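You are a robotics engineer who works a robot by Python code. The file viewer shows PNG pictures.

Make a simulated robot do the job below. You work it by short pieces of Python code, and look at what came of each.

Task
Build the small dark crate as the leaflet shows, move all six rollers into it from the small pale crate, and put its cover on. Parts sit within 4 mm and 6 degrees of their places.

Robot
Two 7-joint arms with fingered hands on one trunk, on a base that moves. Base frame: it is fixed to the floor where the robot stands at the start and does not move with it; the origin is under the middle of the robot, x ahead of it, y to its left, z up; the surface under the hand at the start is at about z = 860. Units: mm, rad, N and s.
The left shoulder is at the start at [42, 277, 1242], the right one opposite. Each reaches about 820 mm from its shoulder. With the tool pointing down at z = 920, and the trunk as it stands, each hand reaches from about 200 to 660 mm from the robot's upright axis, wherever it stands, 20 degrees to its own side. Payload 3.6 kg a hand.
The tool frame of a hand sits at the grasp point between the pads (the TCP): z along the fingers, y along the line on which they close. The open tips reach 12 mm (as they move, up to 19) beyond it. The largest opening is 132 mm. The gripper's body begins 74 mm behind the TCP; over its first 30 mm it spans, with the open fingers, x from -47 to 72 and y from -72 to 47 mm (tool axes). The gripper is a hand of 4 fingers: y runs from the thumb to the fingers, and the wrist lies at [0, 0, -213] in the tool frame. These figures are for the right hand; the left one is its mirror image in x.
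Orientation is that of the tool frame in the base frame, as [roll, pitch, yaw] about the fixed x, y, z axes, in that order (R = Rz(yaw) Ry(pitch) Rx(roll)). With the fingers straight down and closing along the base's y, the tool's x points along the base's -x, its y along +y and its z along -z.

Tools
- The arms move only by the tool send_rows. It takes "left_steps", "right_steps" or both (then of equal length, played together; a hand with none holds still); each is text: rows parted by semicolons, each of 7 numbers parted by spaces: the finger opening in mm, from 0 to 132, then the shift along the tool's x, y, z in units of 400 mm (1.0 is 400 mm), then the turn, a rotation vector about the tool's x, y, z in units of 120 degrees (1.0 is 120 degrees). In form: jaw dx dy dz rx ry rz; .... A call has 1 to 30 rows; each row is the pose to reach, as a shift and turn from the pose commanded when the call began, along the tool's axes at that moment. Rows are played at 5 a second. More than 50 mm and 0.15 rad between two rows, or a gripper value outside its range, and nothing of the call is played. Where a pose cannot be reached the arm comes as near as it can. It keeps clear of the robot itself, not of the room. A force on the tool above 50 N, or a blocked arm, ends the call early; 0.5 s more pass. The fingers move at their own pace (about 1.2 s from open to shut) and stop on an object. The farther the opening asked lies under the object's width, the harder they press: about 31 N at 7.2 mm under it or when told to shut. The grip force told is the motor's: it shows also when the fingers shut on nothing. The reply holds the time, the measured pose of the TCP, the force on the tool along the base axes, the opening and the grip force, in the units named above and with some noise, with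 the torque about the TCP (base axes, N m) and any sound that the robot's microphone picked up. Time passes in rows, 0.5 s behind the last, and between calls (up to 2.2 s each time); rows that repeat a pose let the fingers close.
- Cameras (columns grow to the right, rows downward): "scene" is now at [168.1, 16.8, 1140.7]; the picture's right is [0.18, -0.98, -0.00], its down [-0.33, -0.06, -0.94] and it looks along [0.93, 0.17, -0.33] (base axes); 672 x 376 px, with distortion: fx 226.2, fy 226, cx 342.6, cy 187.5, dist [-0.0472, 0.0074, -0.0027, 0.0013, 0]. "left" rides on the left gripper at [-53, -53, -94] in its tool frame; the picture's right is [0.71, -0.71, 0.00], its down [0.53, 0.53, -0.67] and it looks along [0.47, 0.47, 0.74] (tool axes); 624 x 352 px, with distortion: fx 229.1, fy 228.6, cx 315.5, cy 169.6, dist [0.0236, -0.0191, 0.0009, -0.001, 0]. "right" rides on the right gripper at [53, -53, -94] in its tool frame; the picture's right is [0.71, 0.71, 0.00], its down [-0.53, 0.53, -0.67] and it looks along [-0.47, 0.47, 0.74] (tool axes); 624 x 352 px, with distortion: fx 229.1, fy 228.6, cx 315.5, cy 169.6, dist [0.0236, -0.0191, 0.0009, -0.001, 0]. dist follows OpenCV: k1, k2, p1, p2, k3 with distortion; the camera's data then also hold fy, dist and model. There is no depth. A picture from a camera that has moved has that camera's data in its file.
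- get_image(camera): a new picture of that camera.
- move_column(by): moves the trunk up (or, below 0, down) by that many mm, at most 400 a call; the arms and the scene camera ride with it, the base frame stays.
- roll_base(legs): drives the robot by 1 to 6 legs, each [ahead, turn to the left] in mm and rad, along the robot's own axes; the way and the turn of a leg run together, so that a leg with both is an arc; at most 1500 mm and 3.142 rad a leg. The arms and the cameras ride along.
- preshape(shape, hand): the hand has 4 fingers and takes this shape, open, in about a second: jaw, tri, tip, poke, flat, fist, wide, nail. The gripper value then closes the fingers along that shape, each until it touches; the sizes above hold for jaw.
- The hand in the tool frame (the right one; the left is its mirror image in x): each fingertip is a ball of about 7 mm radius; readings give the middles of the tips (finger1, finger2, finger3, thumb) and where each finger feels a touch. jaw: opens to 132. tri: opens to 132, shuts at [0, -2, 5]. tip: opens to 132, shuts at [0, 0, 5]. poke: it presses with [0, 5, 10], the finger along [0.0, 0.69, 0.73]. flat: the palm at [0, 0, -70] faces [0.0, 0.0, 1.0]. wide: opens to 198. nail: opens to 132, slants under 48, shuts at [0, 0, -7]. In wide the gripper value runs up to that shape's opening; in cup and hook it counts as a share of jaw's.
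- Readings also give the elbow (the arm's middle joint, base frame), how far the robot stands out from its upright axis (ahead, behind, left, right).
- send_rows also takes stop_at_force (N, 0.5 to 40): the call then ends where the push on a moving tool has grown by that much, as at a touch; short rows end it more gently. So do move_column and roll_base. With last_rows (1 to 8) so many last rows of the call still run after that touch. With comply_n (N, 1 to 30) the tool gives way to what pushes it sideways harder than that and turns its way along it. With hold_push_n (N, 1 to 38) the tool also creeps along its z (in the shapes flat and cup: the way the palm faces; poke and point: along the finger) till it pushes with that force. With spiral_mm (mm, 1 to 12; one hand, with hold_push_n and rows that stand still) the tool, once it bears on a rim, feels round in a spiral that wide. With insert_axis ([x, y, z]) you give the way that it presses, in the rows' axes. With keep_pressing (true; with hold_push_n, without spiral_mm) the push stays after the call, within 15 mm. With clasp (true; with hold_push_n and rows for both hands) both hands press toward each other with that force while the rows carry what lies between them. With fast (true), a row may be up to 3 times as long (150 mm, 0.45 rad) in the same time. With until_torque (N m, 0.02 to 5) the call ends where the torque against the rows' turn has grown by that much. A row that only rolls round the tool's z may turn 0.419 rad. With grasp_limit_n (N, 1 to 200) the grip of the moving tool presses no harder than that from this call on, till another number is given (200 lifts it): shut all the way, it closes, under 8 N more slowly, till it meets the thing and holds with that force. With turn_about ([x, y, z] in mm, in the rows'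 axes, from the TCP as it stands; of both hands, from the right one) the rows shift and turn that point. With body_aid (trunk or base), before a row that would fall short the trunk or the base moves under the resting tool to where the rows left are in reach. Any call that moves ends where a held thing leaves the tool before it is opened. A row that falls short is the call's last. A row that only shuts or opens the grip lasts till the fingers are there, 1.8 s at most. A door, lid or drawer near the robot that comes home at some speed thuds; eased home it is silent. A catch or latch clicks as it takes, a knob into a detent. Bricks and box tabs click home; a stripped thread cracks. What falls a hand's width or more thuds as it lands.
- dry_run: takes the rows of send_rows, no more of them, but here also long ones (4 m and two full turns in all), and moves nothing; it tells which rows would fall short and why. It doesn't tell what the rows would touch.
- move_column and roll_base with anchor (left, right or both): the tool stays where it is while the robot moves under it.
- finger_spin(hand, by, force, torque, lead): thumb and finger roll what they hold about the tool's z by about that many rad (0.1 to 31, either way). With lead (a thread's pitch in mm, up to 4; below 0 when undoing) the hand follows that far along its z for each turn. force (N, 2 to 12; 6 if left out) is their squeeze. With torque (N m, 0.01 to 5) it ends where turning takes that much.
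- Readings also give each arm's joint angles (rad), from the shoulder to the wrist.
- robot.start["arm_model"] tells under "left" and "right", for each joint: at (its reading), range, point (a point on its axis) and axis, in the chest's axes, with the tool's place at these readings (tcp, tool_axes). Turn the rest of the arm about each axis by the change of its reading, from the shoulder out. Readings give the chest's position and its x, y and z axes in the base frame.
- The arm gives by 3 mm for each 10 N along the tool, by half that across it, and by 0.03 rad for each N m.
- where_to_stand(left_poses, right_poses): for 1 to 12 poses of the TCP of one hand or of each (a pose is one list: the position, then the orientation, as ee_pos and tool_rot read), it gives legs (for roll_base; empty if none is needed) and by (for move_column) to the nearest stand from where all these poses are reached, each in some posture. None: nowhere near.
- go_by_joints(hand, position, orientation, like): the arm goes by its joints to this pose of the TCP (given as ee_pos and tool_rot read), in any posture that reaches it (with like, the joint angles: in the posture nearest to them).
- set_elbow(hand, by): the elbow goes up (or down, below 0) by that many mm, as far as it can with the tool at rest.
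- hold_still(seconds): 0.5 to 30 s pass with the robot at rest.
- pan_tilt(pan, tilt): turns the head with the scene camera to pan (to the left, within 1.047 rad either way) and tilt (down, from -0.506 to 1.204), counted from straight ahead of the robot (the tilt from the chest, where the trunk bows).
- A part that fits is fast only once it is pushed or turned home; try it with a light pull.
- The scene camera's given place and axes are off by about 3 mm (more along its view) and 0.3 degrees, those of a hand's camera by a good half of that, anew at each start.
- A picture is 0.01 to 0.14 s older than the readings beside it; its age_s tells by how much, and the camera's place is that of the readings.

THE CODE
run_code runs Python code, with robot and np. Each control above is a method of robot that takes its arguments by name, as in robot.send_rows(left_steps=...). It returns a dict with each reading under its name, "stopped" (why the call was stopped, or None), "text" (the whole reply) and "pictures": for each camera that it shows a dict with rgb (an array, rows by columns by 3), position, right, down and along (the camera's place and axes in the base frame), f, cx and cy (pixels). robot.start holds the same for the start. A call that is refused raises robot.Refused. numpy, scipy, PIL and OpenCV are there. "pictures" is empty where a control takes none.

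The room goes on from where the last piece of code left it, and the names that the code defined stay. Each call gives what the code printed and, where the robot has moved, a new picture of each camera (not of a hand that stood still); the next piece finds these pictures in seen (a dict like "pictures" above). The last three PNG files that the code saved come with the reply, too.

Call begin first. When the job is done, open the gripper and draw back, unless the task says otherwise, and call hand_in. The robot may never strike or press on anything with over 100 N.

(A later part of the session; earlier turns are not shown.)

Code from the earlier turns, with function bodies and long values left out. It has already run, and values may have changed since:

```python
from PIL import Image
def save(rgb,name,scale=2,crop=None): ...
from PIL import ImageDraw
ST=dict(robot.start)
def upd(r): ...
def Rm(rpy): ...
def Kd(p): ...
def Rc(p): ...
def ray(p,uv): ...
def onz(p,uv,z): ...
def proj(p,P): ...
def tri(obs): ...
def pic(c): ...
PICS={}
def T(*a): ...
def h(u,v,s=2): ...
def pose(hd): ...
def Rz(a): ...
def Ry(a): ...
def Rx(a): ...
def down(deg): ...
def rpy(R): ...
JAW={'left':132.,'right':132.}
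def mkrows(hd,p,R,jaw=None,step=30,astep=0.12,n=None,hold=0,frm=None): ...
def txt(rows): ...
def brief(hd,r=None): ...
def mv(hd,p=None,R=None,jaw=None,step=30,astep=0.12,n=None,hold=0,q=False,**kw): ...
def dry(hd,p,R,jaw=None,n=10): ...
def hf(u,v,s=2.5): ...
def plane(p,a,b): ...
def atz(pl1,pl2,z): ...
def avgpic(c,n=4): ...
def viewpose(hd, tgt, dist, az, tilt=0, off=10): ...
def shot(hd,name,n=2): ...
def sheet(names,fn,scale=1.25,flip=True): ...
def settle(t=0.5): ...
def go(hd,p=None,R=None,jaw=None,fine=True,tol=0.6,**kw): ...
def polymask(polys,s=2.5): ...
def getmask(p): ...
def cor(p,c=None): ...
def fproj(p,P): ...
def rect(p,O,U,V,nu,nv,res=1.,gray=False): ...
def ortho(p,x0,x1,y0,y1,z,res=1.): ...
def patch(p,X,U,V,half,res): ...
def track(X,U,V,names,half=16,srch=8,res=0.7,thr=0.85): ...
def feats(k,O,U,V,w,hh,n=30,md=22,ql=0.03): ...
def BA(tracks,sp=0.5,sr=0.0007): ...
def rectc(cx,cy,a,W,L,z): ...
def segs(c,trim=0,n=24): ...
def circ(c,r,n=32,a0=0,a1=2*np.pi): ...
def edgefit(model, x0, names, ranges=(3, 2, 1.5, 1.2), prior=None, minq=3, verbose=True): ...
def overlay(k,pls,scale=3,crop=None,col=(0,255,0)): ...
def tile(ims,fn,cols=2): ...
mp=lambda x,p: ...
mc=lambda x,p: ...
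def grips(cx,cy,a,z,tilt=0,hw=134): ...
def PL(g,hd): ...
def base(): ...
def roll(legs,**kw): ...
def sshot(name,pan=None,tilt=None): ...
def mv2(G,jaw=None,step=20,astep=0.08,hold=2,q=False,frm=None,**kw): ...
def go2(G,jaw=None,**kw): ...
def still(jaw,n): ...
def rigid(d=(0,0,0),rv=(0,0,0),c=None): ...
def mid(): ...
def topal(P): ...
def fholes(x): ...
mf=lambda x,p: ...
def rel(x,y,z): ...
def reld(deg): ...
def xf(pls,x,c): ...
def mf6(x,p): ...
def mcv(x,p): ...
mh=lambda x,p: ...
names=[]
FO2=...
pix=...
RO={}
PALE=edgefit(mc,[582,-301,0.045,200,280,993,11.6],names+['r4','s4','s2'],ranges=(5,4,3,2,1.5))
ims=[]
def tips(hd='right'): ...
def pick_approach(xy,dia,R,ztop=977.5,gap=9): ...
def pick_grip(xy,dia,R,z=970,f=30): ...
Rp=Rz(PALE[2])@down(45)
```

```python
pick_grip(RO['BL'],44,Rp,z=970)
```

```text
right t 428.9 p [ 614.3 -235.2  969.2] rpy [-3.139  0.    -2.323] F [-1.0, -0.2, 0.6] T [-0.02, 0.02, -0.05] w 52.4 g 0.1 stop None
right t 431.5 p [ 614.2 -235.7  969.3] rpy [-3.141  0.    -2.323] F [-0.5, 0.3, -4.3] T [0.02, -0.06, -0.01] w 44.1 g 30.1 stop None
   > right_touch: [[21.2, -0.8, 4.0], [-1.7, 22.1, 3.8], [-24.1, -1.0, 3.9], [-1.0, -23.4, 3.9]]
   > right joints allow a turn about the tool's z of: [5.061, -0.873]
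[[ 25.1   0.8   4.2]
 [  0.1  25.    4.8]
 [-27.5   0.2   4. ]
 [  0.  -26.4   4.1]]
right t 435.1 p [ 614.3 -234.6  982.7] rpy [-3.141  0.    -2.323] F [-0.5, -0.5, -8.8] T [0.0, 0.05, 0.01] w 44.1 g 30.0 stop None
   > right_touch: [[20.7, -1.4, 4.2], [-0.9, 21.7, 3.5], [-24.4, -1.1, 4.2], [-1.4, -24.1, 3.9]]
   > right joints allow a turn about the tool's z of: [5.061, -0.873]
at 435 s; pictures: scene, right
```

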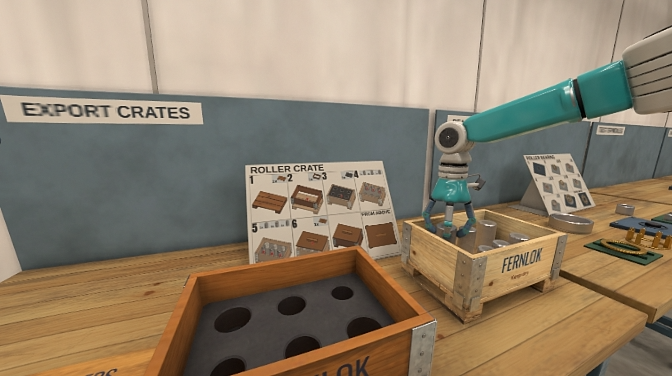

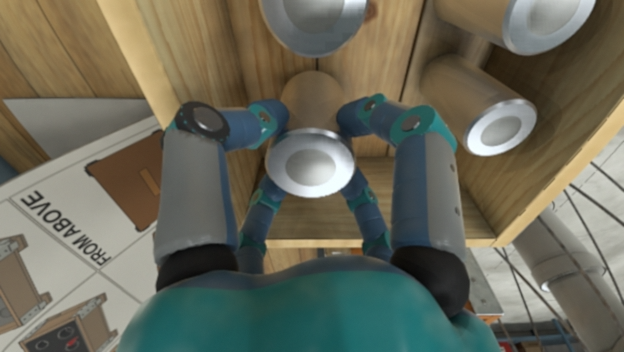

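```python
HO=dict(zip(['BL','BM','BR','FL','FM','FR'],fholes(FO2)))
print(HO)
def inhand(n=3):
    a=[];b=[]
    for i in range(n):
        upd(robot.hold_still(seconds=0.5)); a.append(tips()); b.append(np.array(ST['right_touch'],float))
    t=np.mean(a,0); c=np.mean(b,0)
    o1=np.array([(t[0,0]+t[2,0])/2,(t[1,1]+t[3,1])/2,0])
    print('inhand',o1,c[:,:2].mean(0)); return o1
def carry(hole,R,zc=1090,zh=1022):
    p,R0=pose('right')
    r=mv('right',[p[0],p[1],1030],step=10,q=True)
    r=mv('right',[p[0],p[1],zc],step=15,q=True)
    o=inhand(); t=HO[hole][0]-R@o
    ok=go('right',[t[0],t[1],zc],R,step=22,astep=0.08,fine=False)
    if ok: ok=go('right',[t[0],t[1],zh],R,step=10,tol=0.8)
    settle(); brief('right'); return ok
Rh=Rz(FO2[2])@down(45)
carry('BL',Rh)
ONES=np.ones((352,624),np.uint8)
shot('right','pl'); PICS['pl']['mask']=ONES
sshot('sp',-0.1,0.55)
def rolmodel(r,zg=969.3):
    p,R=pose('right'); o=np.array([(tips()[0,0]+tips()[2,0])/2,(tips()[1,1]+tips()[3,1])/2,0])
    return [p+(circ(o+[0,0,z],r))@R.T for z in (zg-977.5+1.5,zg-902.7-1.5)]
overlay('pl',[circ(c,r) for c,r in HO.values()]+rolmodel(22),5).crop((1000,500,2100,1760)).save('a.png')
overlay('sp',[circ(c,r) for c,r in HO.values()]+rolmodel(22),5,'auto').save('b.png')
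```

```text
{'BL': (array([515.358, 215.168, 943.124]), np.float64(23.80108748007169)), 'BM': (array([520.188, 132.874, 943.124]), np.float64(20.818476128308895)), 'BR': (array([525.017,  50.58 , 943.124]), np.float64(17.790172469618458)), 'FL': (array([433.163, 210.345, 943.124]), np.float64(17.790172469618458)), 'FM': (array([437.992, 128.051, 943.124]), np.float64(20.818476128308895)), 'FR': (array([442.821,  45.757, 943.124]), np.float64(23.80108748007169))}
inhand [-1.2 -0.7  0. ] [-0.925 -1.083]
right t 452.2 p [ 514.   214.7 1020.9] rpy [-3.141  0.    -2.294] F [-0.1, 0.4, -9.5] T [-0.03, 0.03, 0.02] w 44.9 g 30.0 stop None
at 454 s; pictures: scene, right, a.png, b.png
```

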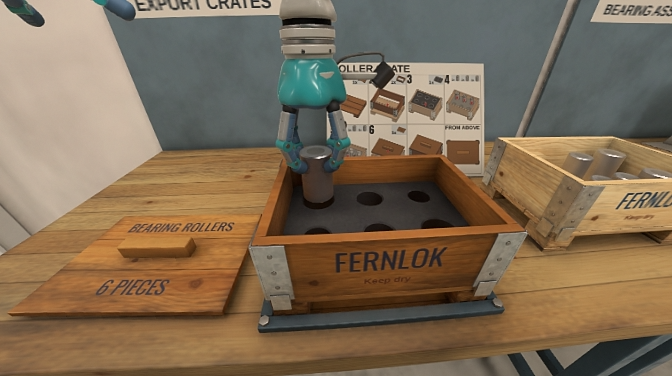

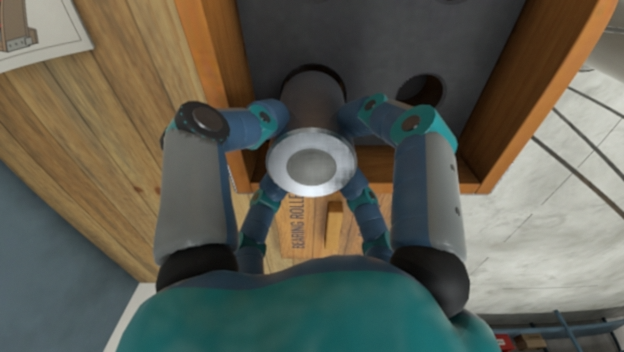

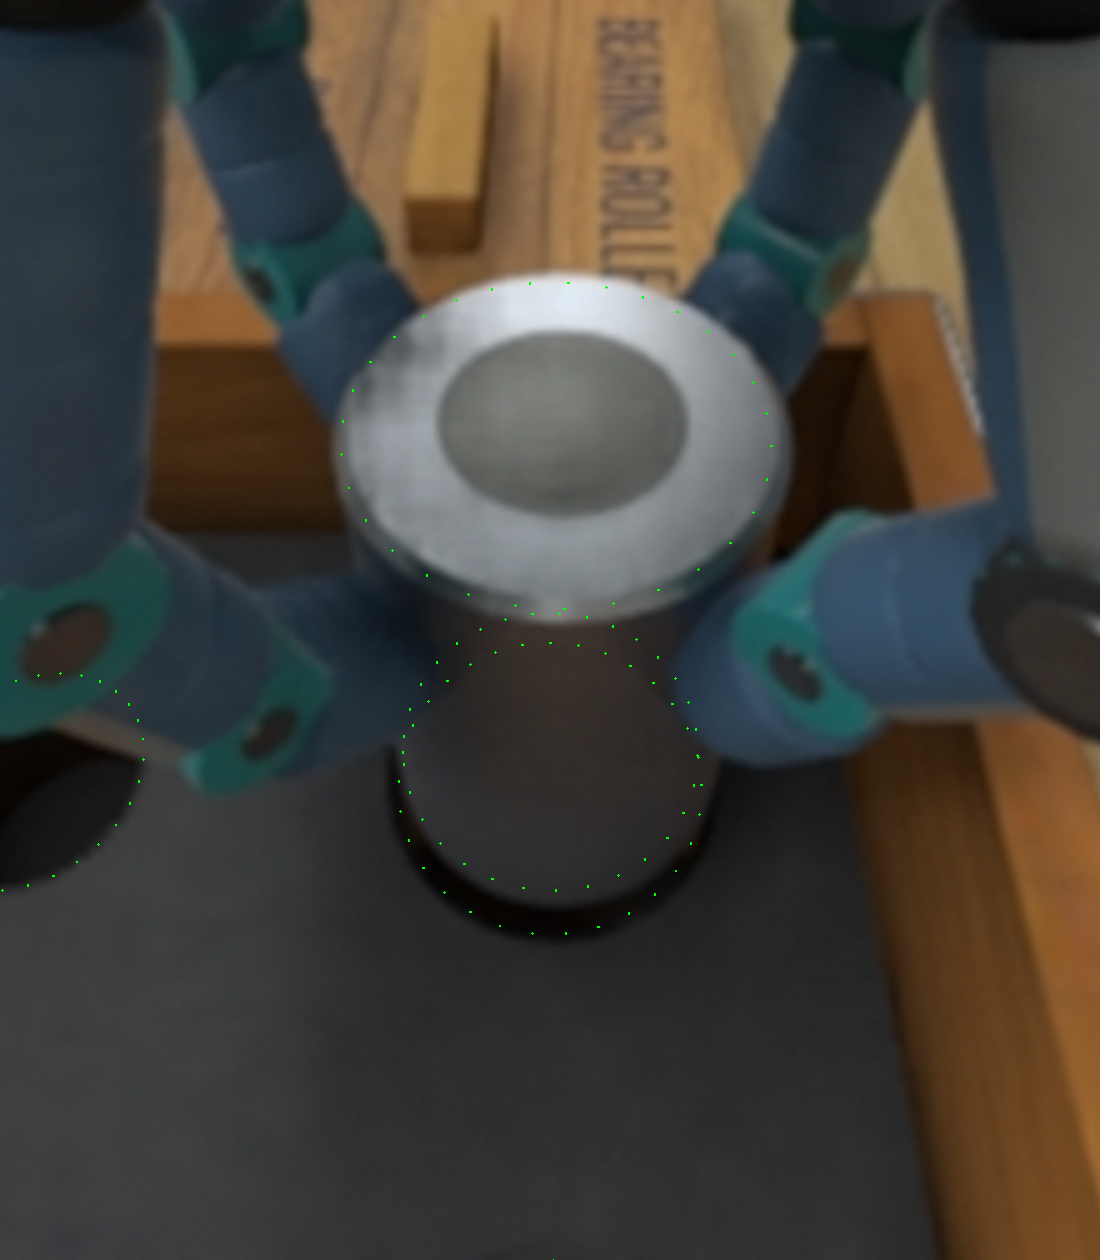

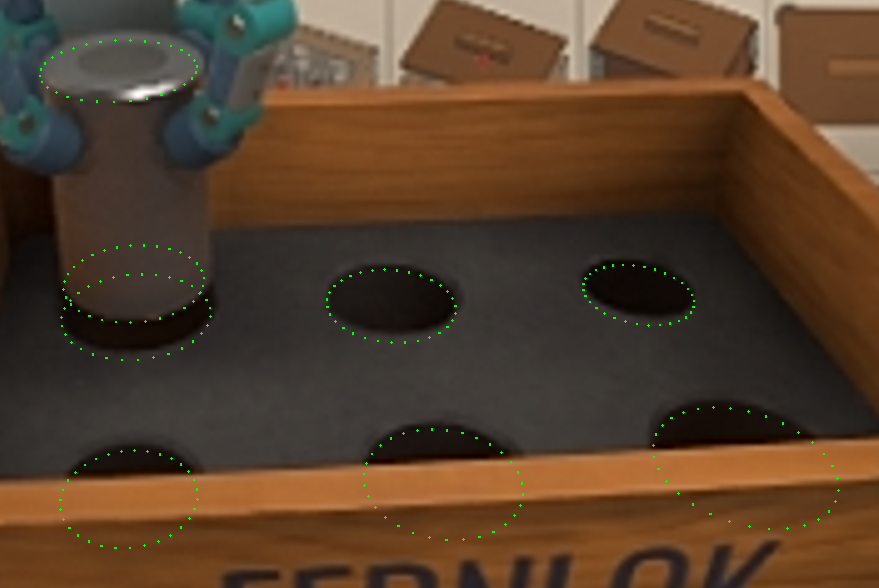

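```python
p0,R0=pose('right')
r=mv('right',[p0[0],p0[1],968],R0,step=2.5,stop_at_force=5); settle(); brief('right')
```

```text
right t 458.8 p [514.3 213.9 975.5] rpy [-3.141  0.    -2.294] F [-0.2, 0.5, -6.8] T [0.0, 0.09, -0.02] w 44.6 g 29.8 stop stopped in row 22 (right hand): the force on the tool changed by as much as was asked; the commanded pose now lies on the row's line, as far along as the tool got
   > right_touch: [[22.2, -1.5, 4.0], [-1.1, 21.7, 3.8], [-24.6, -1.5, 4.6], [-1.1, -24.9, 4.8]]
   > right joints allow a turn about the tool's z of: [4.014, -1.92]
   > stopped in row 22 (right hand): the force on the tool changed by as much as was asked; the commanded pose now lies on the row's line, as far along as the tool got
right t 459.3 p [513.9 213.9 975.5] rpy [-3.141  0.    -2.294] F [0.5, 0.1, -7.0] T [0.02, 0.09, -0.02] w 45.2 g 29.8 stop None
at 459 s; pictures: scene, right
```

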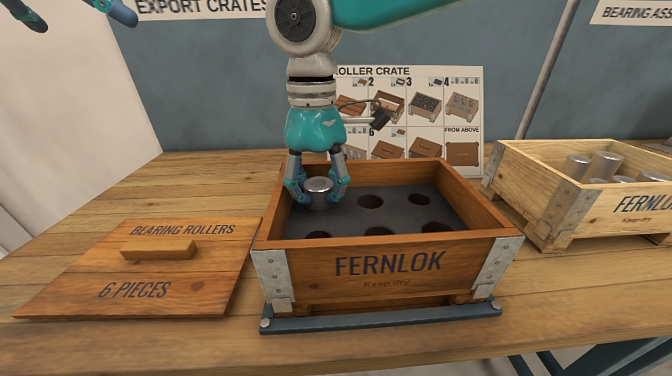

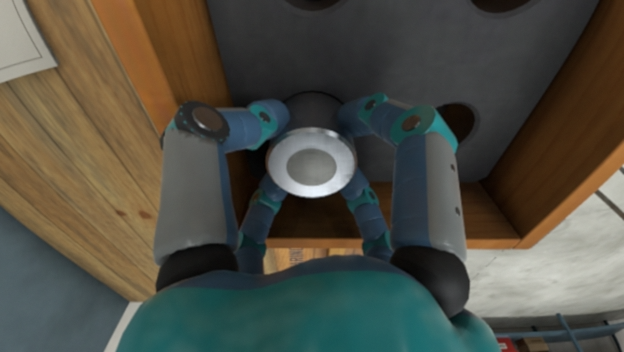

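```python
def release(dia,gap=7):
    p,R=pose('right')
    for i in range(3):
        settle()
        if ST['right_force'][2]>-1.5: break
        p,R=pose('right'); mv('right',p+[0,0,-1.2],R,n=1,hold=2,q=True)
    brief('right')
    r=mv('right',jaw=dia+gap,hold=4,q=True); brief('right',r)
    p,R=pose('right'); r=mv('right',p+[0,0,30],R,step=5,stop_at_force=4,q=True)
    if r['stopped']: return False
    mv('right',[p[0],p[1],1085],R,step=20,q=True); return True
release(45)
```

```text
right t 464.1 p [514.  214.4 973.4] rpy [-3.139  0.001 -2.294] F [2.7, 0.4, 3.3] T [-0.01, -0.03, 0.02] w 45.7 g 30.2 stop None
right t 467.2 p [515.  212.8 974.7] rpy [-3.139  0.001 -2.294] F [0.9, -0.3, 0.6] T [-0.03, 0.0, -0.01] w 51.3 g 0.1 stop None
   > right_touch: [-, -, [-23.6, 0.0, 3.7], [-1.1, -24.6, 3.8]]
   > right joints allow a turn about the tool's z of: [4.014, -1.92]
at 471 s; pictures: scene, right
```

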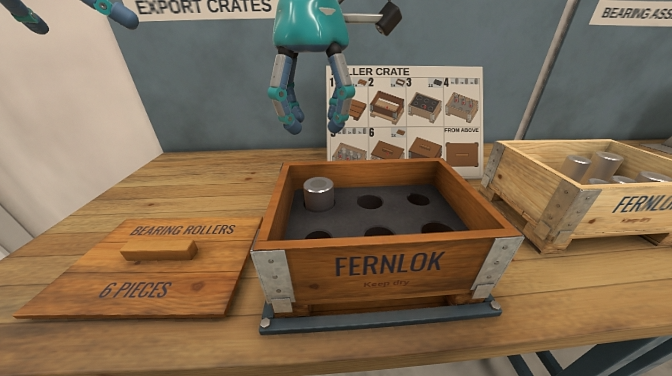

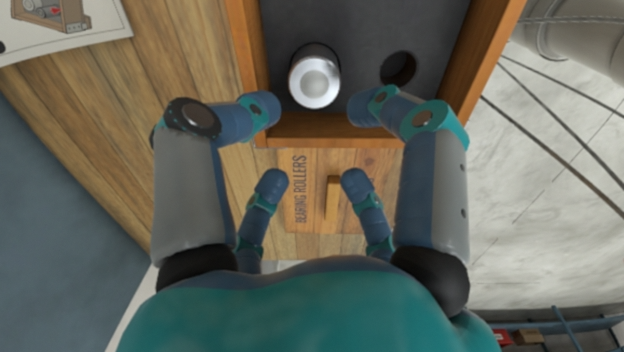

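```python
for k in HO: HO[k][0][2]=945.5; HO[k][0][0]+=0.3
upd(robot.pan_tilt(pan=-0.35,tilt=0.55))
pick_approach(RO['BM'],38,Rp,gap=11)
if pick_grip(RO['BM'],38,Rp,z=970):
    carry('BM',Rh)
    def check(r,zg=969.5):
        shot('right','pl'); PICS['pl']['mask']=ONES; sshot('sp',-0.1,0.55)
        hs=[circ(c,rr) for c,rr in HO.values()]
        a=overlay('pl',hs+rolmodel(r,zg),4).crop((900,550,1600,1250)); b=overlay('sp',hs+rolmodel(r,zg),5,'auto'); tile([a,b],'a.png')
    check(19.3)
```

```text
right t 481.1 p [ 616.9 -301.1 1003.5] rpy [-3.14   0.002 -2.319] F [-0.3, 0.6, -0.1] T [0.01, 0.05, 0.04] w 49.0 g 0.0 stop None
right t 484.0 p [ 617.1 -301.8  968.6] rpy [ 3.136 -0.002 -2.318] F [-1.0, -0.1, 0.2] T [-0.01, -0.03, 0.0] w 49.0 g 0.1 stop None
right t 486.4 p [ 617.1 -302.6  967.3] rpy [ 3.135 -0.001 -2.32 ] F [0.4, 0.1, -2.5] T [0.05, 0.01, 0.02] w 36.4 g 30.2 stop None
   > right_touch: [[20.3, 0.2, 3.3], [0.2, 19.6, 5.0], [-20.0, -0.2, 4.0], [0.4, -19.7, 3.4]]
   > right joints allow a turn about the tool's z of: [5.236, -0.698]
[[ 23.1   0.2   2.9]
 [ -0.6  23.2   5.5]
 [-23.7   0.6   4.9]
 [  0.3 -22.9   3.9]]
right t 489.3 p [ 617.4 -304.4  981.3] rpy [ 3.136 -0.001 -2.319] F [-0.2, 1.4, -7.3] T [0.01, -0.03, -0.01] w 36.4 g 30.0 stop None
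   > right_touch: [[20.2, 0.2, 4.1], [-0.5, 19.8, 5.3], [-19.8, 0.4, 5.0], [0.6, -19.9, 3.4]]
   > right joints allow a turn about the tool's z of: [5.236, -0.698]
inhand [-0.3   0.15  0.  ] [ 0.017 -0.05 ]
right t 506.2 p [ 520.6  132.5 1020.6] rpy [ 3.142 -0.004 -2.294] F [1.1, 0.0, -6.2] T [-0.01, 0.01, -0.01] w 36.2 g 29.9 stop None
at 508 s; pictures: scene, right, a.png
```

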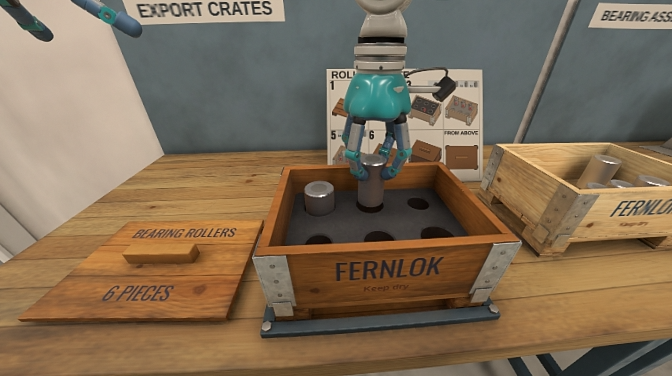

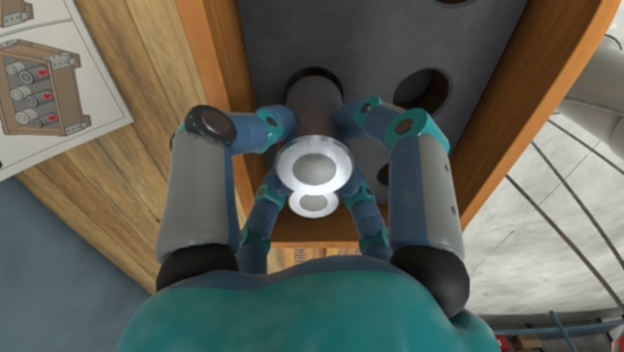

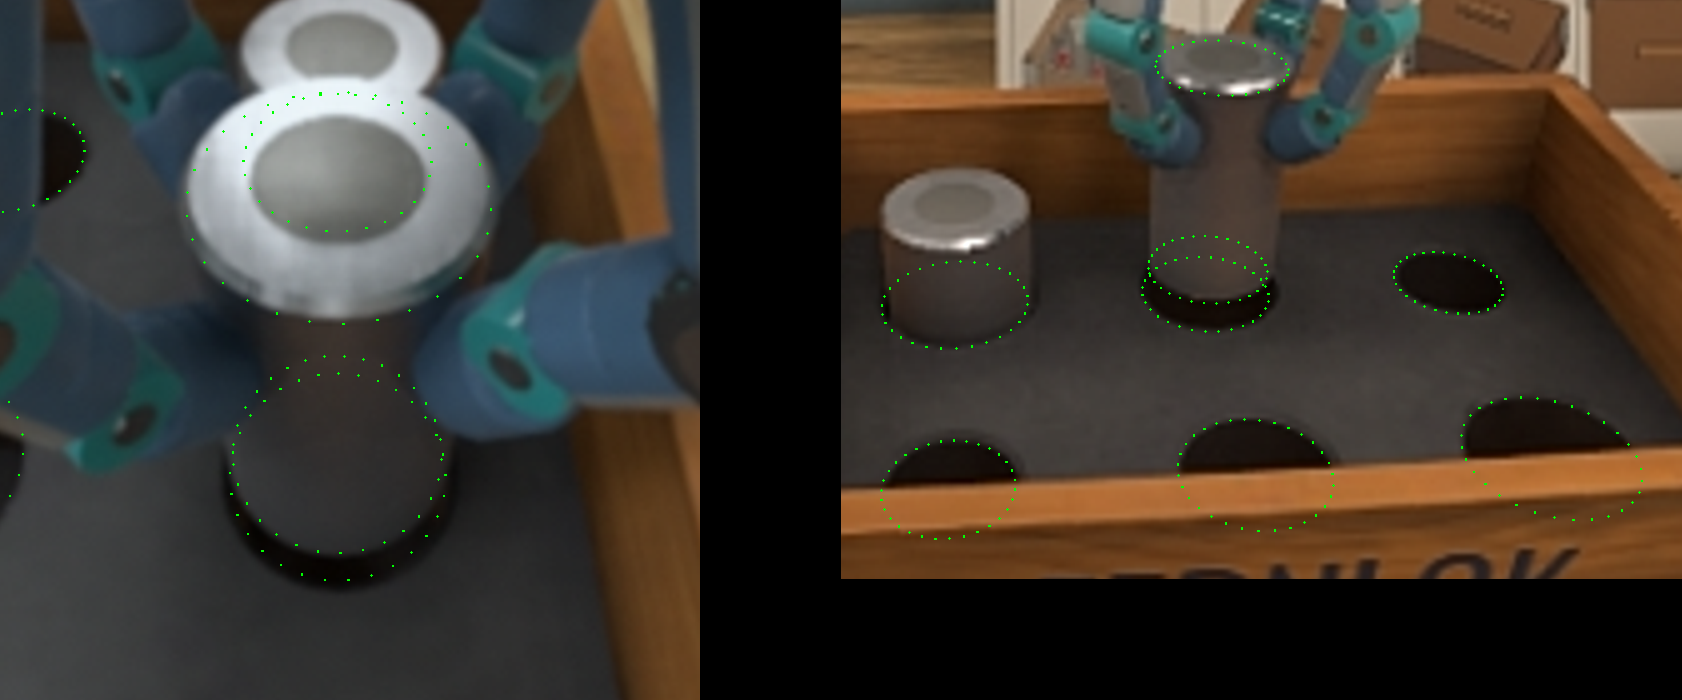

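```python
def insert(dia,zg,d=(0,0),gap=10):
    p0,R0=pose('right')
    r=mv('right',[p0[0]+d[0],p0[1]+d[1],zg-1],R0,step=2.5,stop_at_force=5,q=True); settle(); brief('right')
    if pose('right')[0][2]<zg+8.5: return release(dia,gap)
    print('NOT DOWN'); return False
insert(38,968)
```

```text
right t 512.8 p [521.6 131.6 974. ] rpy [ 3.142 -0.004 -2.294] F [-0.1, 0.3, -5.8] T [0.01, 0.01, 0.03] w 36.2 g 30.0 stop stopped in row 22 (right hand): the force on the tool changed by as much as was asked; the commanded pose now lies on the row's line, as far along as the tool got
   > right_touch: [[19.9, 0.3, 3.5], [0.1, 18.9, 4.8], [-20.2, 0.3, 5.0], [-0.3, -19.8, 4.3]]
   > right joints allow a turn about the tool's z of: [4.014, -1.92]
   > stopped in row 22 (right hand): the force on the tool changed by as much as was asked; the commanded pose now lies on the row's line, as far along as the tool got
right t 513.3 p [521.7 131.6 974. ] rpy [ 3.14  -0.004 -2.294] F [-0.7, 0.4, -6.7] T [0.02, -0.02, 0.04] w 36.2 g 29.8 stop None
right t 517.0 p [519.5 132.6 972.9] rpy [-3.14  -0.002 -2.293] F [0.2, -0.3, 2.5] T [-0.02, 0.0, -0.02] w 36.2 g 30.1 stop None
right t 519.7 p [519.4 132.7 973.3] rpy [-3.14  -0.003 -2.293] F [-0.4, -0.2, 0.1] T [0.04, -0.02, -0.03] w 47.9 g 0.1 stop None
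   > right joints allow a turn about the tool's z of: [4.014, -1.92]
at 523 s; pictures: scene, right
```

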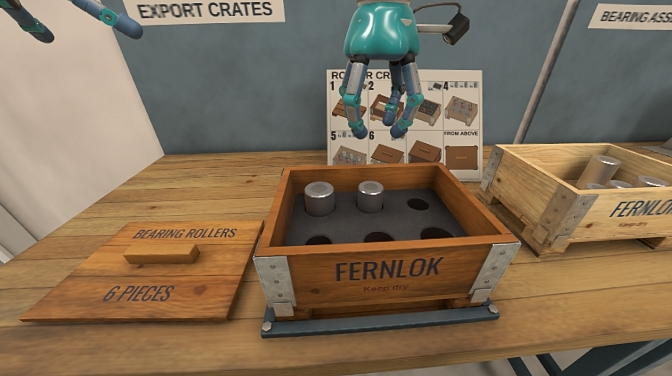

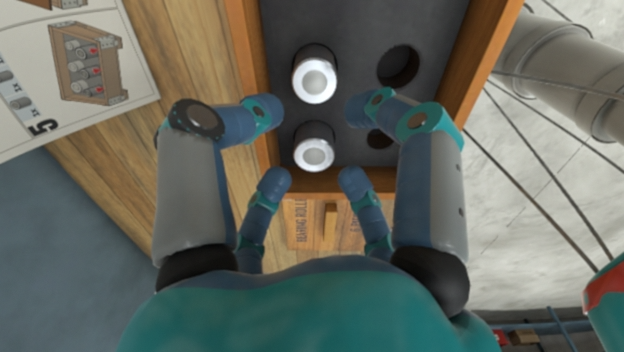

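```python
def pc(x,y,z=0): return np.array([PALE[0],PALE[1],z])+Rz(PALE[2])@[x,y,0]
upd(robot.pan_tilt(pan=-0.6,tilt=0.5))
Rq=Rz(PALE[2])@down(-24)
go('right',[*RO['FM'][:2],1090],Rq,fine=False)
upd(robot.preshape(shape='tip',hand='right')); JAW['right']=132
pick_approach(RO['FM'],32,Rq,gap=10); print(tips())
shot('right','pk'); PICS['pk']['mask']=ONES
p,R=pose('right')
overlay('pk',[circ([*x[:2],977.5],x[3]) for x in RO.values()]+[np.array([p+R@t+[0,0,-dz] for dz in range(0,40,4)]) for t in tips()],2).save('a.png')
```

```text
right t 535.8 p [ 528.1 -304.  1003.4] rpy [3.137 0.    2.758] F [-0.2, 0.2, -0.4] T [-0.02, -0.02, 0.01] w 41.6 g 0.1 stop None
[[ 96.1   0.1  -9. ]
 [ -0.3  27.2   4.8]
 [-94.   -0.2  -8.2]
 [ -0.4 -28.1   4.7]]
at 536 s; pictures: scene, right, a.png
```

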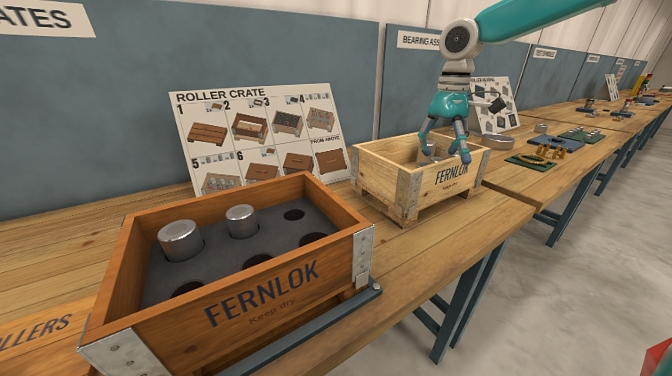

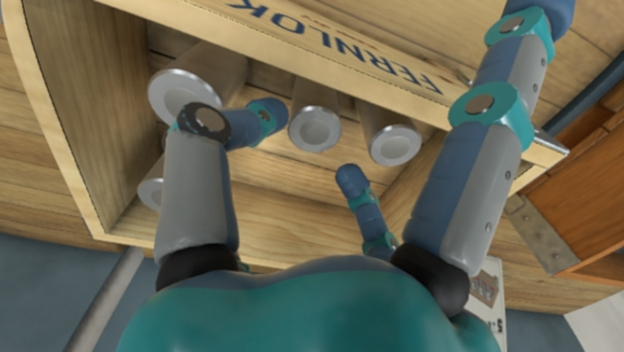

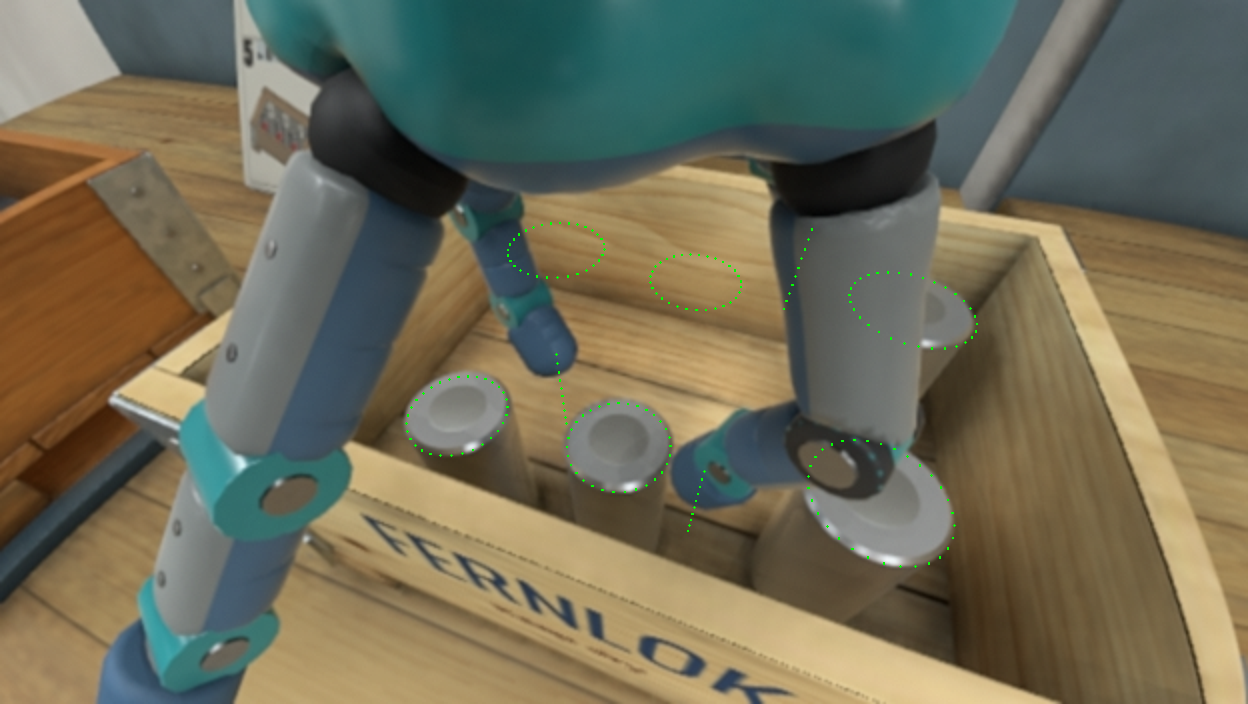

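```python
def pinch(xy,dia,R,z=970,f=22):
    r=mv('right',[xy[0],xy[1],z],R,step=4,stop_at_force=3,hold=2,q=True)
    if r['stopped']: return False
    go('right',[xy[0],xy[1],z],R,tol=0.8); brief('right')
    r=upd(robot.send_rows(right_steps=still(dia-14,6),grasp_limit_n=f)); JAW['right']=dia-14; brief('right',r); print(tips())
    p,R1=pose('right')
    r=mv('right',p+[0,0,7],step=2,hold=2,q=True); settle(1); brief('right',r)
    return True
pinch(RO['FM'],32,Rq)
```

```text
right t 543.3 p [ 528.4 -303.2  969.4] rpy [ 3.137 -0.004  2.765] F [-0.8, 0.5, -1.1] T [0.01, -0.04, 0.01] w 41.6 g 0.1 stop None
right t 545.3 p [ 529.1 -303.9  968.9] rpy [ 3.137 -0.004  2.765] F [-0.8, -0.7, 0.4] T [0.01, 0.0, 0.0] w 29.7 g 22.0 stop None
   > right_touch: [-, [0.1, 17.1, 5.2], -, [0.7, -16.8, 3.7]]
   > right joints allow a turn about the tool's z of: [3.84, -2.094]
[[ 81.8   0.4   1. ]
 [ -0.7  19.8   4.2]
 [-84.9   0.5   1.4]
 [  0.6 -20.2   3.7]]
right t 547.7 p [ 531.3 -303.8  974.4] rpy [ 3.137 -0.004  2.765] F [-0.2, 0.6, -5.8] T [0.0, 0.0, -0.02] w 29.6 g 22.0 stop None
   > right_touch: [-, [-0.4, 17.3, 5.2], -, [0.0, -16.9, 3.9]]
   > right joints allow a turn about the tool's z of: [3.84, -2.094]
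at 548 s; pictures: scene, right
```

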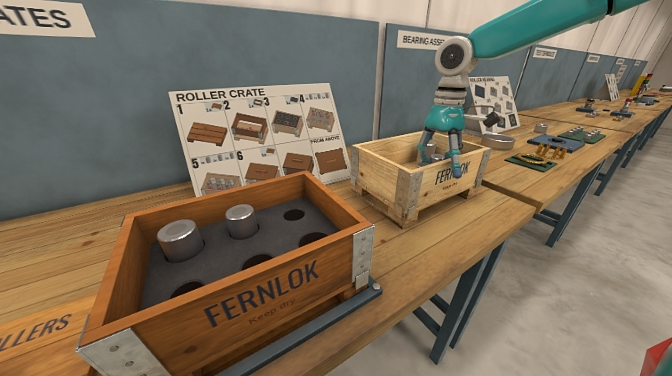

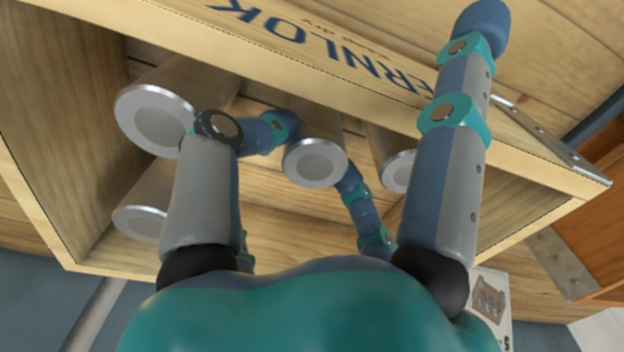

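```python
def relocate(spot,R,zg,dia):
    p,R0=pose('right')
    r=mv('right',[p[0],p[1],1018],R0,step=6,stop_at_force=4,q=True)
    if r['stopped']: return
    go('right',pc(*spot,1018),R,step=6,astep=0.06,fine=False)
    go('right',pc(*spot,zg+8),R,step=5,stop_at_force=4,fine=False); brief('right')
    r=mv('right',pc(*spot,zg-5),R,step=1.5,stop_at_force=3.5,q=True); settle(); brief('right')
relocate((0,17),Rz(PALE[2])@down(-90),969,32)
```

```text
right t 557.7 p [ 580.7 -281.9  975.2] rpy [ 3.137 -0.005  1.607] F [0.2, 0.3, -5.3] T [0.01, 0.02, 0.0] w 29.6 g 22.0 stop None
right t 560.0 p [ 581.3 -282.8  968.2] rpy [-3.14   0.005  1.607] F [-0.4, 0.0, -1.7] T [0.01, 0.0, 0.01] w 29.8 g 21.7 stop stopped in row 8 (right hand): the force on the tool changed by as much as was asked; the commanded pose now lies on the row's line, as far along as the tool got
   > right_touch: [-, [-0.5, 17.3, 5.1], -, [-0.2, -17.7, 4.2]]
   > right joints allow a turn about the tool's z of: [2.793, -3.142]
   > stopped in row 8 (right hand): the force on the tool changed by as much as was asked; the commanded pose now lies on the row's line, as far along as the tool got
right t 560.6 p [ 581.4 -282.7  968.2] rpy [-3.14   0.003  1.607] F [-0.6, -0.1, -2.6] T [0.01, 0.01, -0.04] w 29.8 g 21.5 stop None
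at 561 s; pictures: scene, right
```

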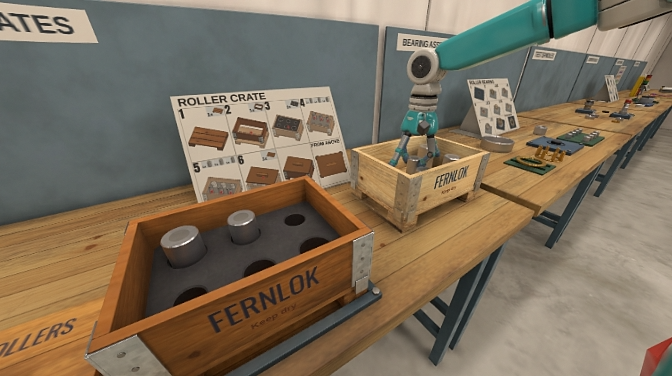

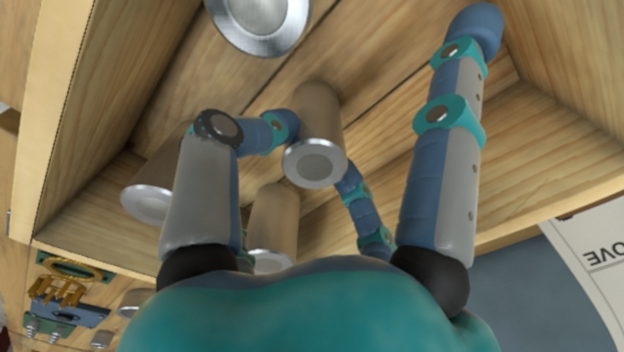

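```python
xy=pose('right')[0][:2].copy()
release(32,12)
upd(robot.preshape(shape='jaw',hand='right')); JAW['right']=132
pick_approach(xy,32,Rp,gap=11)
def refit(xy,r):
    shot('right','pk'); PICS['pk']['mask']=ONES
    x=edgefit(lambda x,p:[circ([x[0],x[1],977.0],x[2],24,np.pi*0.0,np.pi*2)],[xy[0],xy[1],r],['pk'],ranges=(5,3,2),prior=[10,10,.5])
    overlay('pk',[circ([x[0],x[1],977],x[2])],2).save('a.png'); print('shift',x[:2]-xy[:2]); return x[:2]
xy=refit(xy,16)
```

```text
right t 562.2 p [ 581.  -282.7  967.9] rpy [3.141 0.003 1.607] F [0.2, 0.2, -0.6] T [0.0, -0.06, -0.01] w 29.8 g 22.1 stop None
right t 564.6 p [ 581.  -284.2  967.5] rpy [-3.14   0.003  1.607] F [1.0, -0.8, -0.6] T [-0.01, -0.03, 0.02] w 44.0 g 0.0 stop None
   > right joints allow a turn about the tool's z of: [2.618, -3.142]
right t 579.1 p [ 580.1 -283.3 1002.1] rpy [ 3.133  0.002 -2.322] F [0.0, 0.0, 0.7] T [-0.01, 0.04, -0.01] w 43.8 g 0.0 stop None
[ 580.473 -284.658   15.581] [('pk', 23, 0.02)]
shift [-0.927 -1.958]
at 579 s; pictures: scene, right, a.png
```

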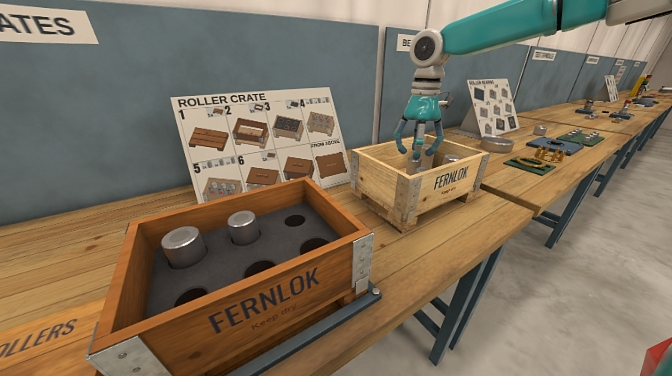

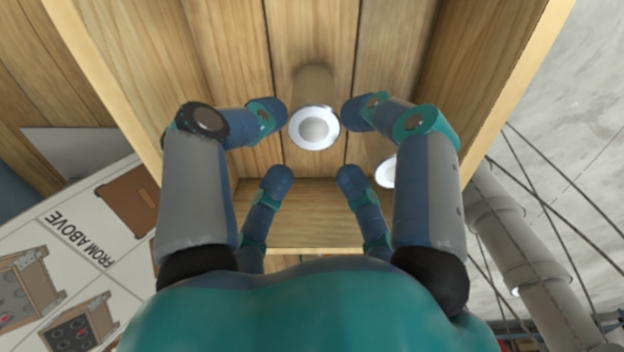

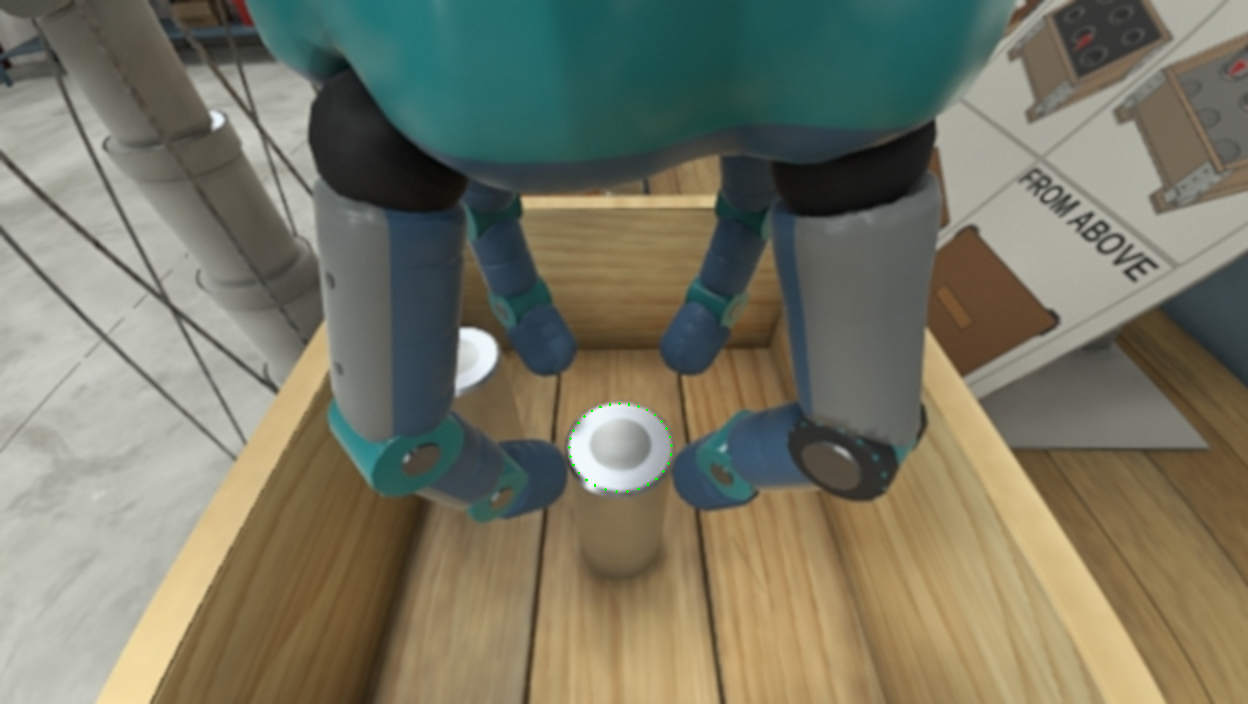

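```python
if pick_grip(xy+[0,0.5],32,Rp,z=970):
    carry('BR',Rh); check(16.3,969)
```

```text
right t 582.0 p [ 581.3 -283.6  972.2] rpy [-3.14   0.004 -2.319] F [0.4, 0.6, -0.6] T [-0.01, 0.0, -0.02] w 43.8 g 0.0 stop None
right t 584.3 p [ 580.  -283.6  969.4] rpy [ 3.141  0.004 -2.319] F [1.4, 0.9, -1.5] T [-0.01, -0.01, 0.02] w 30.5 g 21.2 stop None
   > right_touch: [[16.3, -0.7, 4.9], [-0.1, 16.7, 4.6], [-17.1, -0.5, 4.1], [-0.2, -17.4, 4.6]]
   > right joints allow a turn about the tool's z of: [5.061, -0.873]
[[ 20.   -0.6   5. ]
 [ -0.2  19.4   5. ]
 [-20.1   0.4   4.4]
 [ -0.1 -19.8   3.7]]
right t 587.2 p [ 582.4 -284.5  982.5] rpy [-3.14   0.004 -2.319] F [-0.3, 0.0, -5.5] T [0.01, 0.0, -0.02] w 30.9 g 30.0 stop None
   > right_touch: [[17.6, 0.2, 4.0], [-0.4, 16.5, 5.0], [-16.8, 0.0, 3.6], [0.0, -16.9, 3.7]]
   > right joints allow a turn about the tool's z of: [5.061, -0.873]
inhand [-0.1  0.3  0. ] [0.042 0.083]
right t 603.0 p [ 527.    51.1 1022.5] rpy [ 3.142 -0.006 -2.294] F [-0.7, 0.3, -6.2] T [0.01, 0.02, -0.03] w 30.8 g 29.6 stop None
at 605 s; pictures: scene, right, a.png
```

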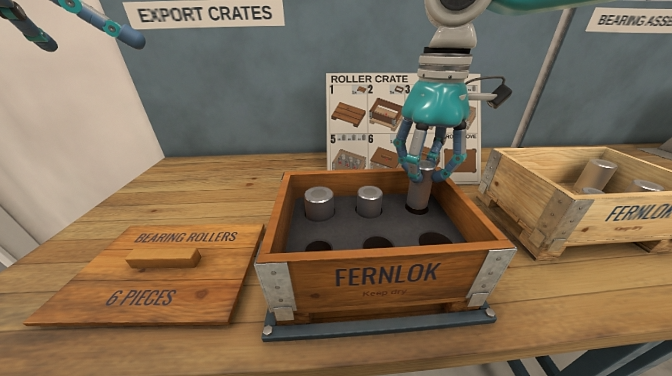

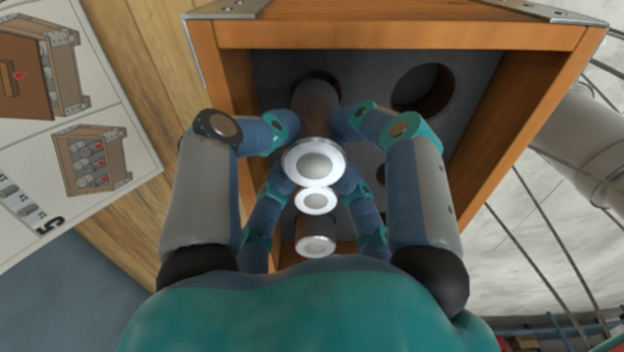

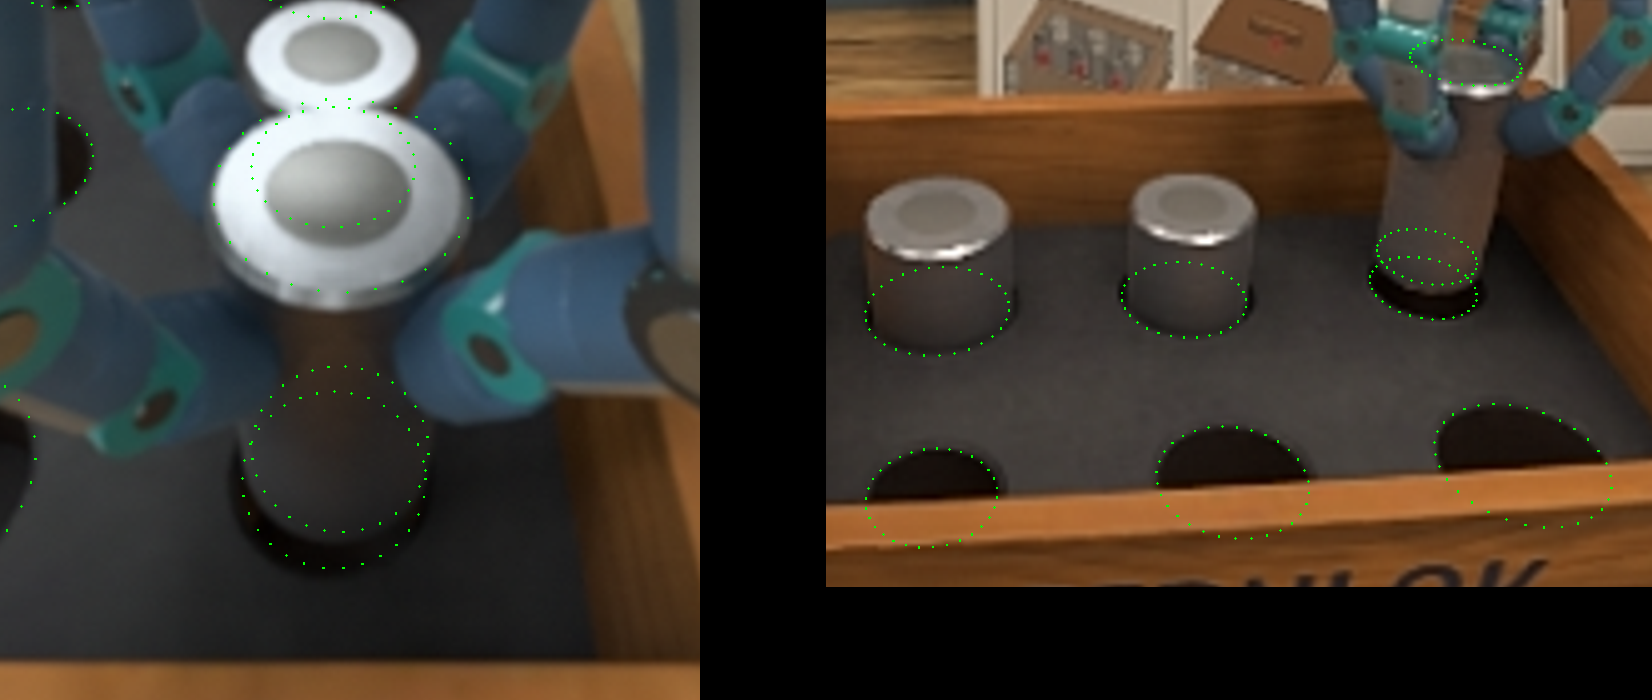

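```python
p,R=pose('right'); mv('right',p+[-1.5,0,-2],R,n=2,hold=2)
insert(32,970)
```

```text
right t 606.1 p [ 524.4   53.  1019.6] rpy [ 3.142 -0.006 -2.294] F [-0.3, -1.3, -4.4] T [0.02, 0.02, 0.01] w 30.8 g 30.9 stop None
   > right_touch: [[17.2, 0.4, 4.5], [0.1, 17.2, 3.5], [-17.4, -0.5, 3.6], [0.2, -17.3, 3.5]]
   > right joints allow a turn about the tool's z of: [4.189, -1.745]
right t 610.7 p [525.4  52.9 976.3] rpy [ 3.142 -0.006 -2.294] F [-1.0, -0.8, -3.0] T [-0.02, 0.01, 0.0] w 30.8 g 29.7 stop stopped in row 20 (right hand): the force on the tool changed by as much as was asked; the commanded pose now lies on the row's line, as far along as the tool got
   > right_touch: [[17.1, 0.4, 4.1], [0.0, 17.1, 3.4], [-16.9, 0.2, 3.8], [0.0, -16.9, 3.5]]
   > right joints allow a turn about the tool's z of: [4.189, -1.745]
   > stopped in row 20 (right hand): the force on the tool changed by as much as was asked; the commanded pose now lies on the row's line, as far along as the tool got
right t 611.2 p [525.4  52.9 976.3] rpy [ 3.142 -0.006 -2.294] F [-0.5, -1.0, -2.9] T [-0.02, -0.01, 0.0] w 30.8 g 30.0 stop None
right t 613.3 p [525.3  52.8 976.1] rpy [ 3.138 -0.005 -2.295] F [0.3, -1.6, -1.1] T [0.02, 0.01, -0.01] w 30.7 g 29.8 stop None
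right t 616.1 p [525.8  52.5 975. ] rpy [ 3.141 -0.006 -2.294] F [0.3, 0.0, 0.4] T [0.0, 0.0, 0.0] w 43.7 g 0.1 stop None
   > right joints allow a turn about the tool's z of: [4.189, -1.745]
at 619 s; pictures: scene, right
```

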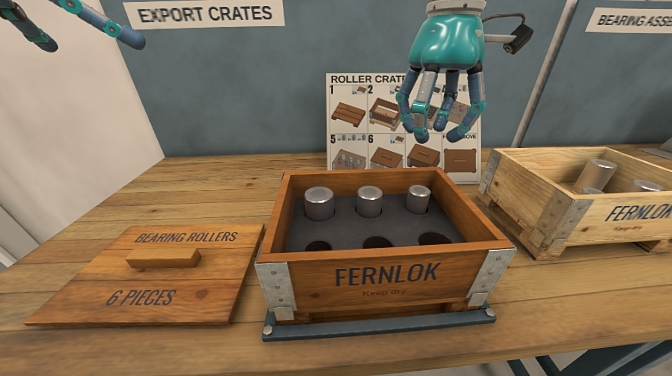

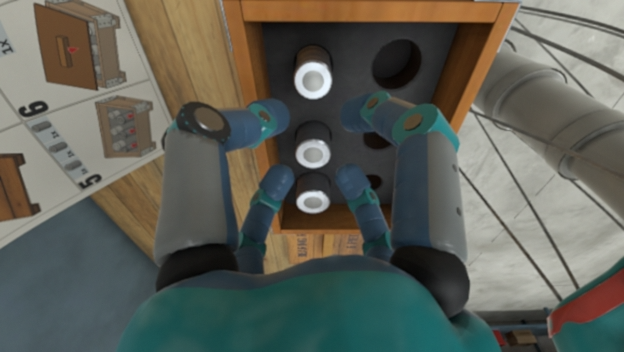

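```python
upd(robot.pan_tilt(pan=-0.6,tilt=0.5))
Rq=Rz(PALE[2])@down(0)
go('right',[*RO['FL'][:2],1090],Rq,fine=False)
upd(robot.preshape(shape='tip',hand='right')); JAW['right']=132
pick_approach(RO['FL'],32,Rq,gap=11)
xy=refit(RO['FL'][:2],16)
if np.linalg.norm(xy-RO['FL'][:2])<3:
    if pinch((xy+RO['FL'][:2])/2,32,Rq) and ST['right_force'][2]<-3:
        relocate((0,15),Rz(PALE[2])@down(-90),969,32)
```

```text
right t 631.5 p [ 519.3 -249.4 1001.3] rpy [ 3.139  0.003 -3.104] F [0.6, -0.3, -0.8] T [0.0, -0.01, -0.02] w 42.4 g 0.1 stop None
[ 520.462 -250.066   15.784] [('pk', 21, 0.3)]
shift [0.48 0.23]
right t 638.1 p [ 521.2 -249.4  968.9] rpy [ 3.139  0.004 -3.1  ] F [-0.4, -0.1, -0.5] T [-0.02, 0.02, 0.0] w 42.4 g 0.2 stop None
right t 640.2 p [ 520.9 -249.1  969.2] rpy [ 3.141 -0.002 -3.099] F [-0.2, -0.4, -0.2] T [0.02, -0.05, -0.04] w 31.4 g 22.3 stop None
   > right_touch: [-, [-0.5, 16.2, 4.2], -, [-0.7, -17.2, 3.9]]
   > right joints allow a turn about the tool's z of: [4.014, -1.92]
[[ 80.2   0.2   2.1]
 [  0.4  20.3   4.2]
 [-77.1  -0.1   2.9]
 [ -0.5 -20.7   4.2]]
right t 642.6 p [ 521.6 -248.3  977.8] rpy [ 3.141 -0.003 -3.099] F [0.0, -0.8, -6.2] T [0.03, 0.0, -0.01] w 31.4 g 21.9 stop None
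   > right_touch: [-, [0.3, 17.3, 3.9], -, [0.1, -16.9, 4.5]]
   > right joints allow a turn about the tool's z of: [4.014, -1.92]
right t 653.2 p [ 581.2 -284.2  978.7] rpy [-3.139  0.003  1.603] F [-1.3, 1.1, -6.1] T [0.02, 0.0, 0.03] w 30.7 g 22.4 stop None
right t 655.5 p [ 583.4 -287.1  969.5] rpy [-3.141 -0.006  1.606] F [-0.7, -0.9, -2.0] T [-0.01, 0.03, -0.02] w 30.7 g 21.9 stop stopped in row 9 (right hand): the force on the tool changed by as much as was asked; the commanded pose now lies on the row's line, as far along as the tool got
   > right_touch: [-, [0.5, 17.1, 3.5], -, [0.1, -16.8, 4.3]]
   > right joints allow a turn about the tool's z of: [2.618, -3.142]
   > stopped in row 9 (right hand): the force on the tool changed by as much as was asked; the commanded pose now lies on the row's line, as far along as the tool got
right t 656.1 p [ 583.4 -287.1  969.5] rpy [-3.141 -0.006  1.606] F [0.4, -0.6, -1.7] T [0.03, -0.01, 0.03] w 30.7 g 22.2 stop None
at 656 s; pictures: scene, right, a.png
```

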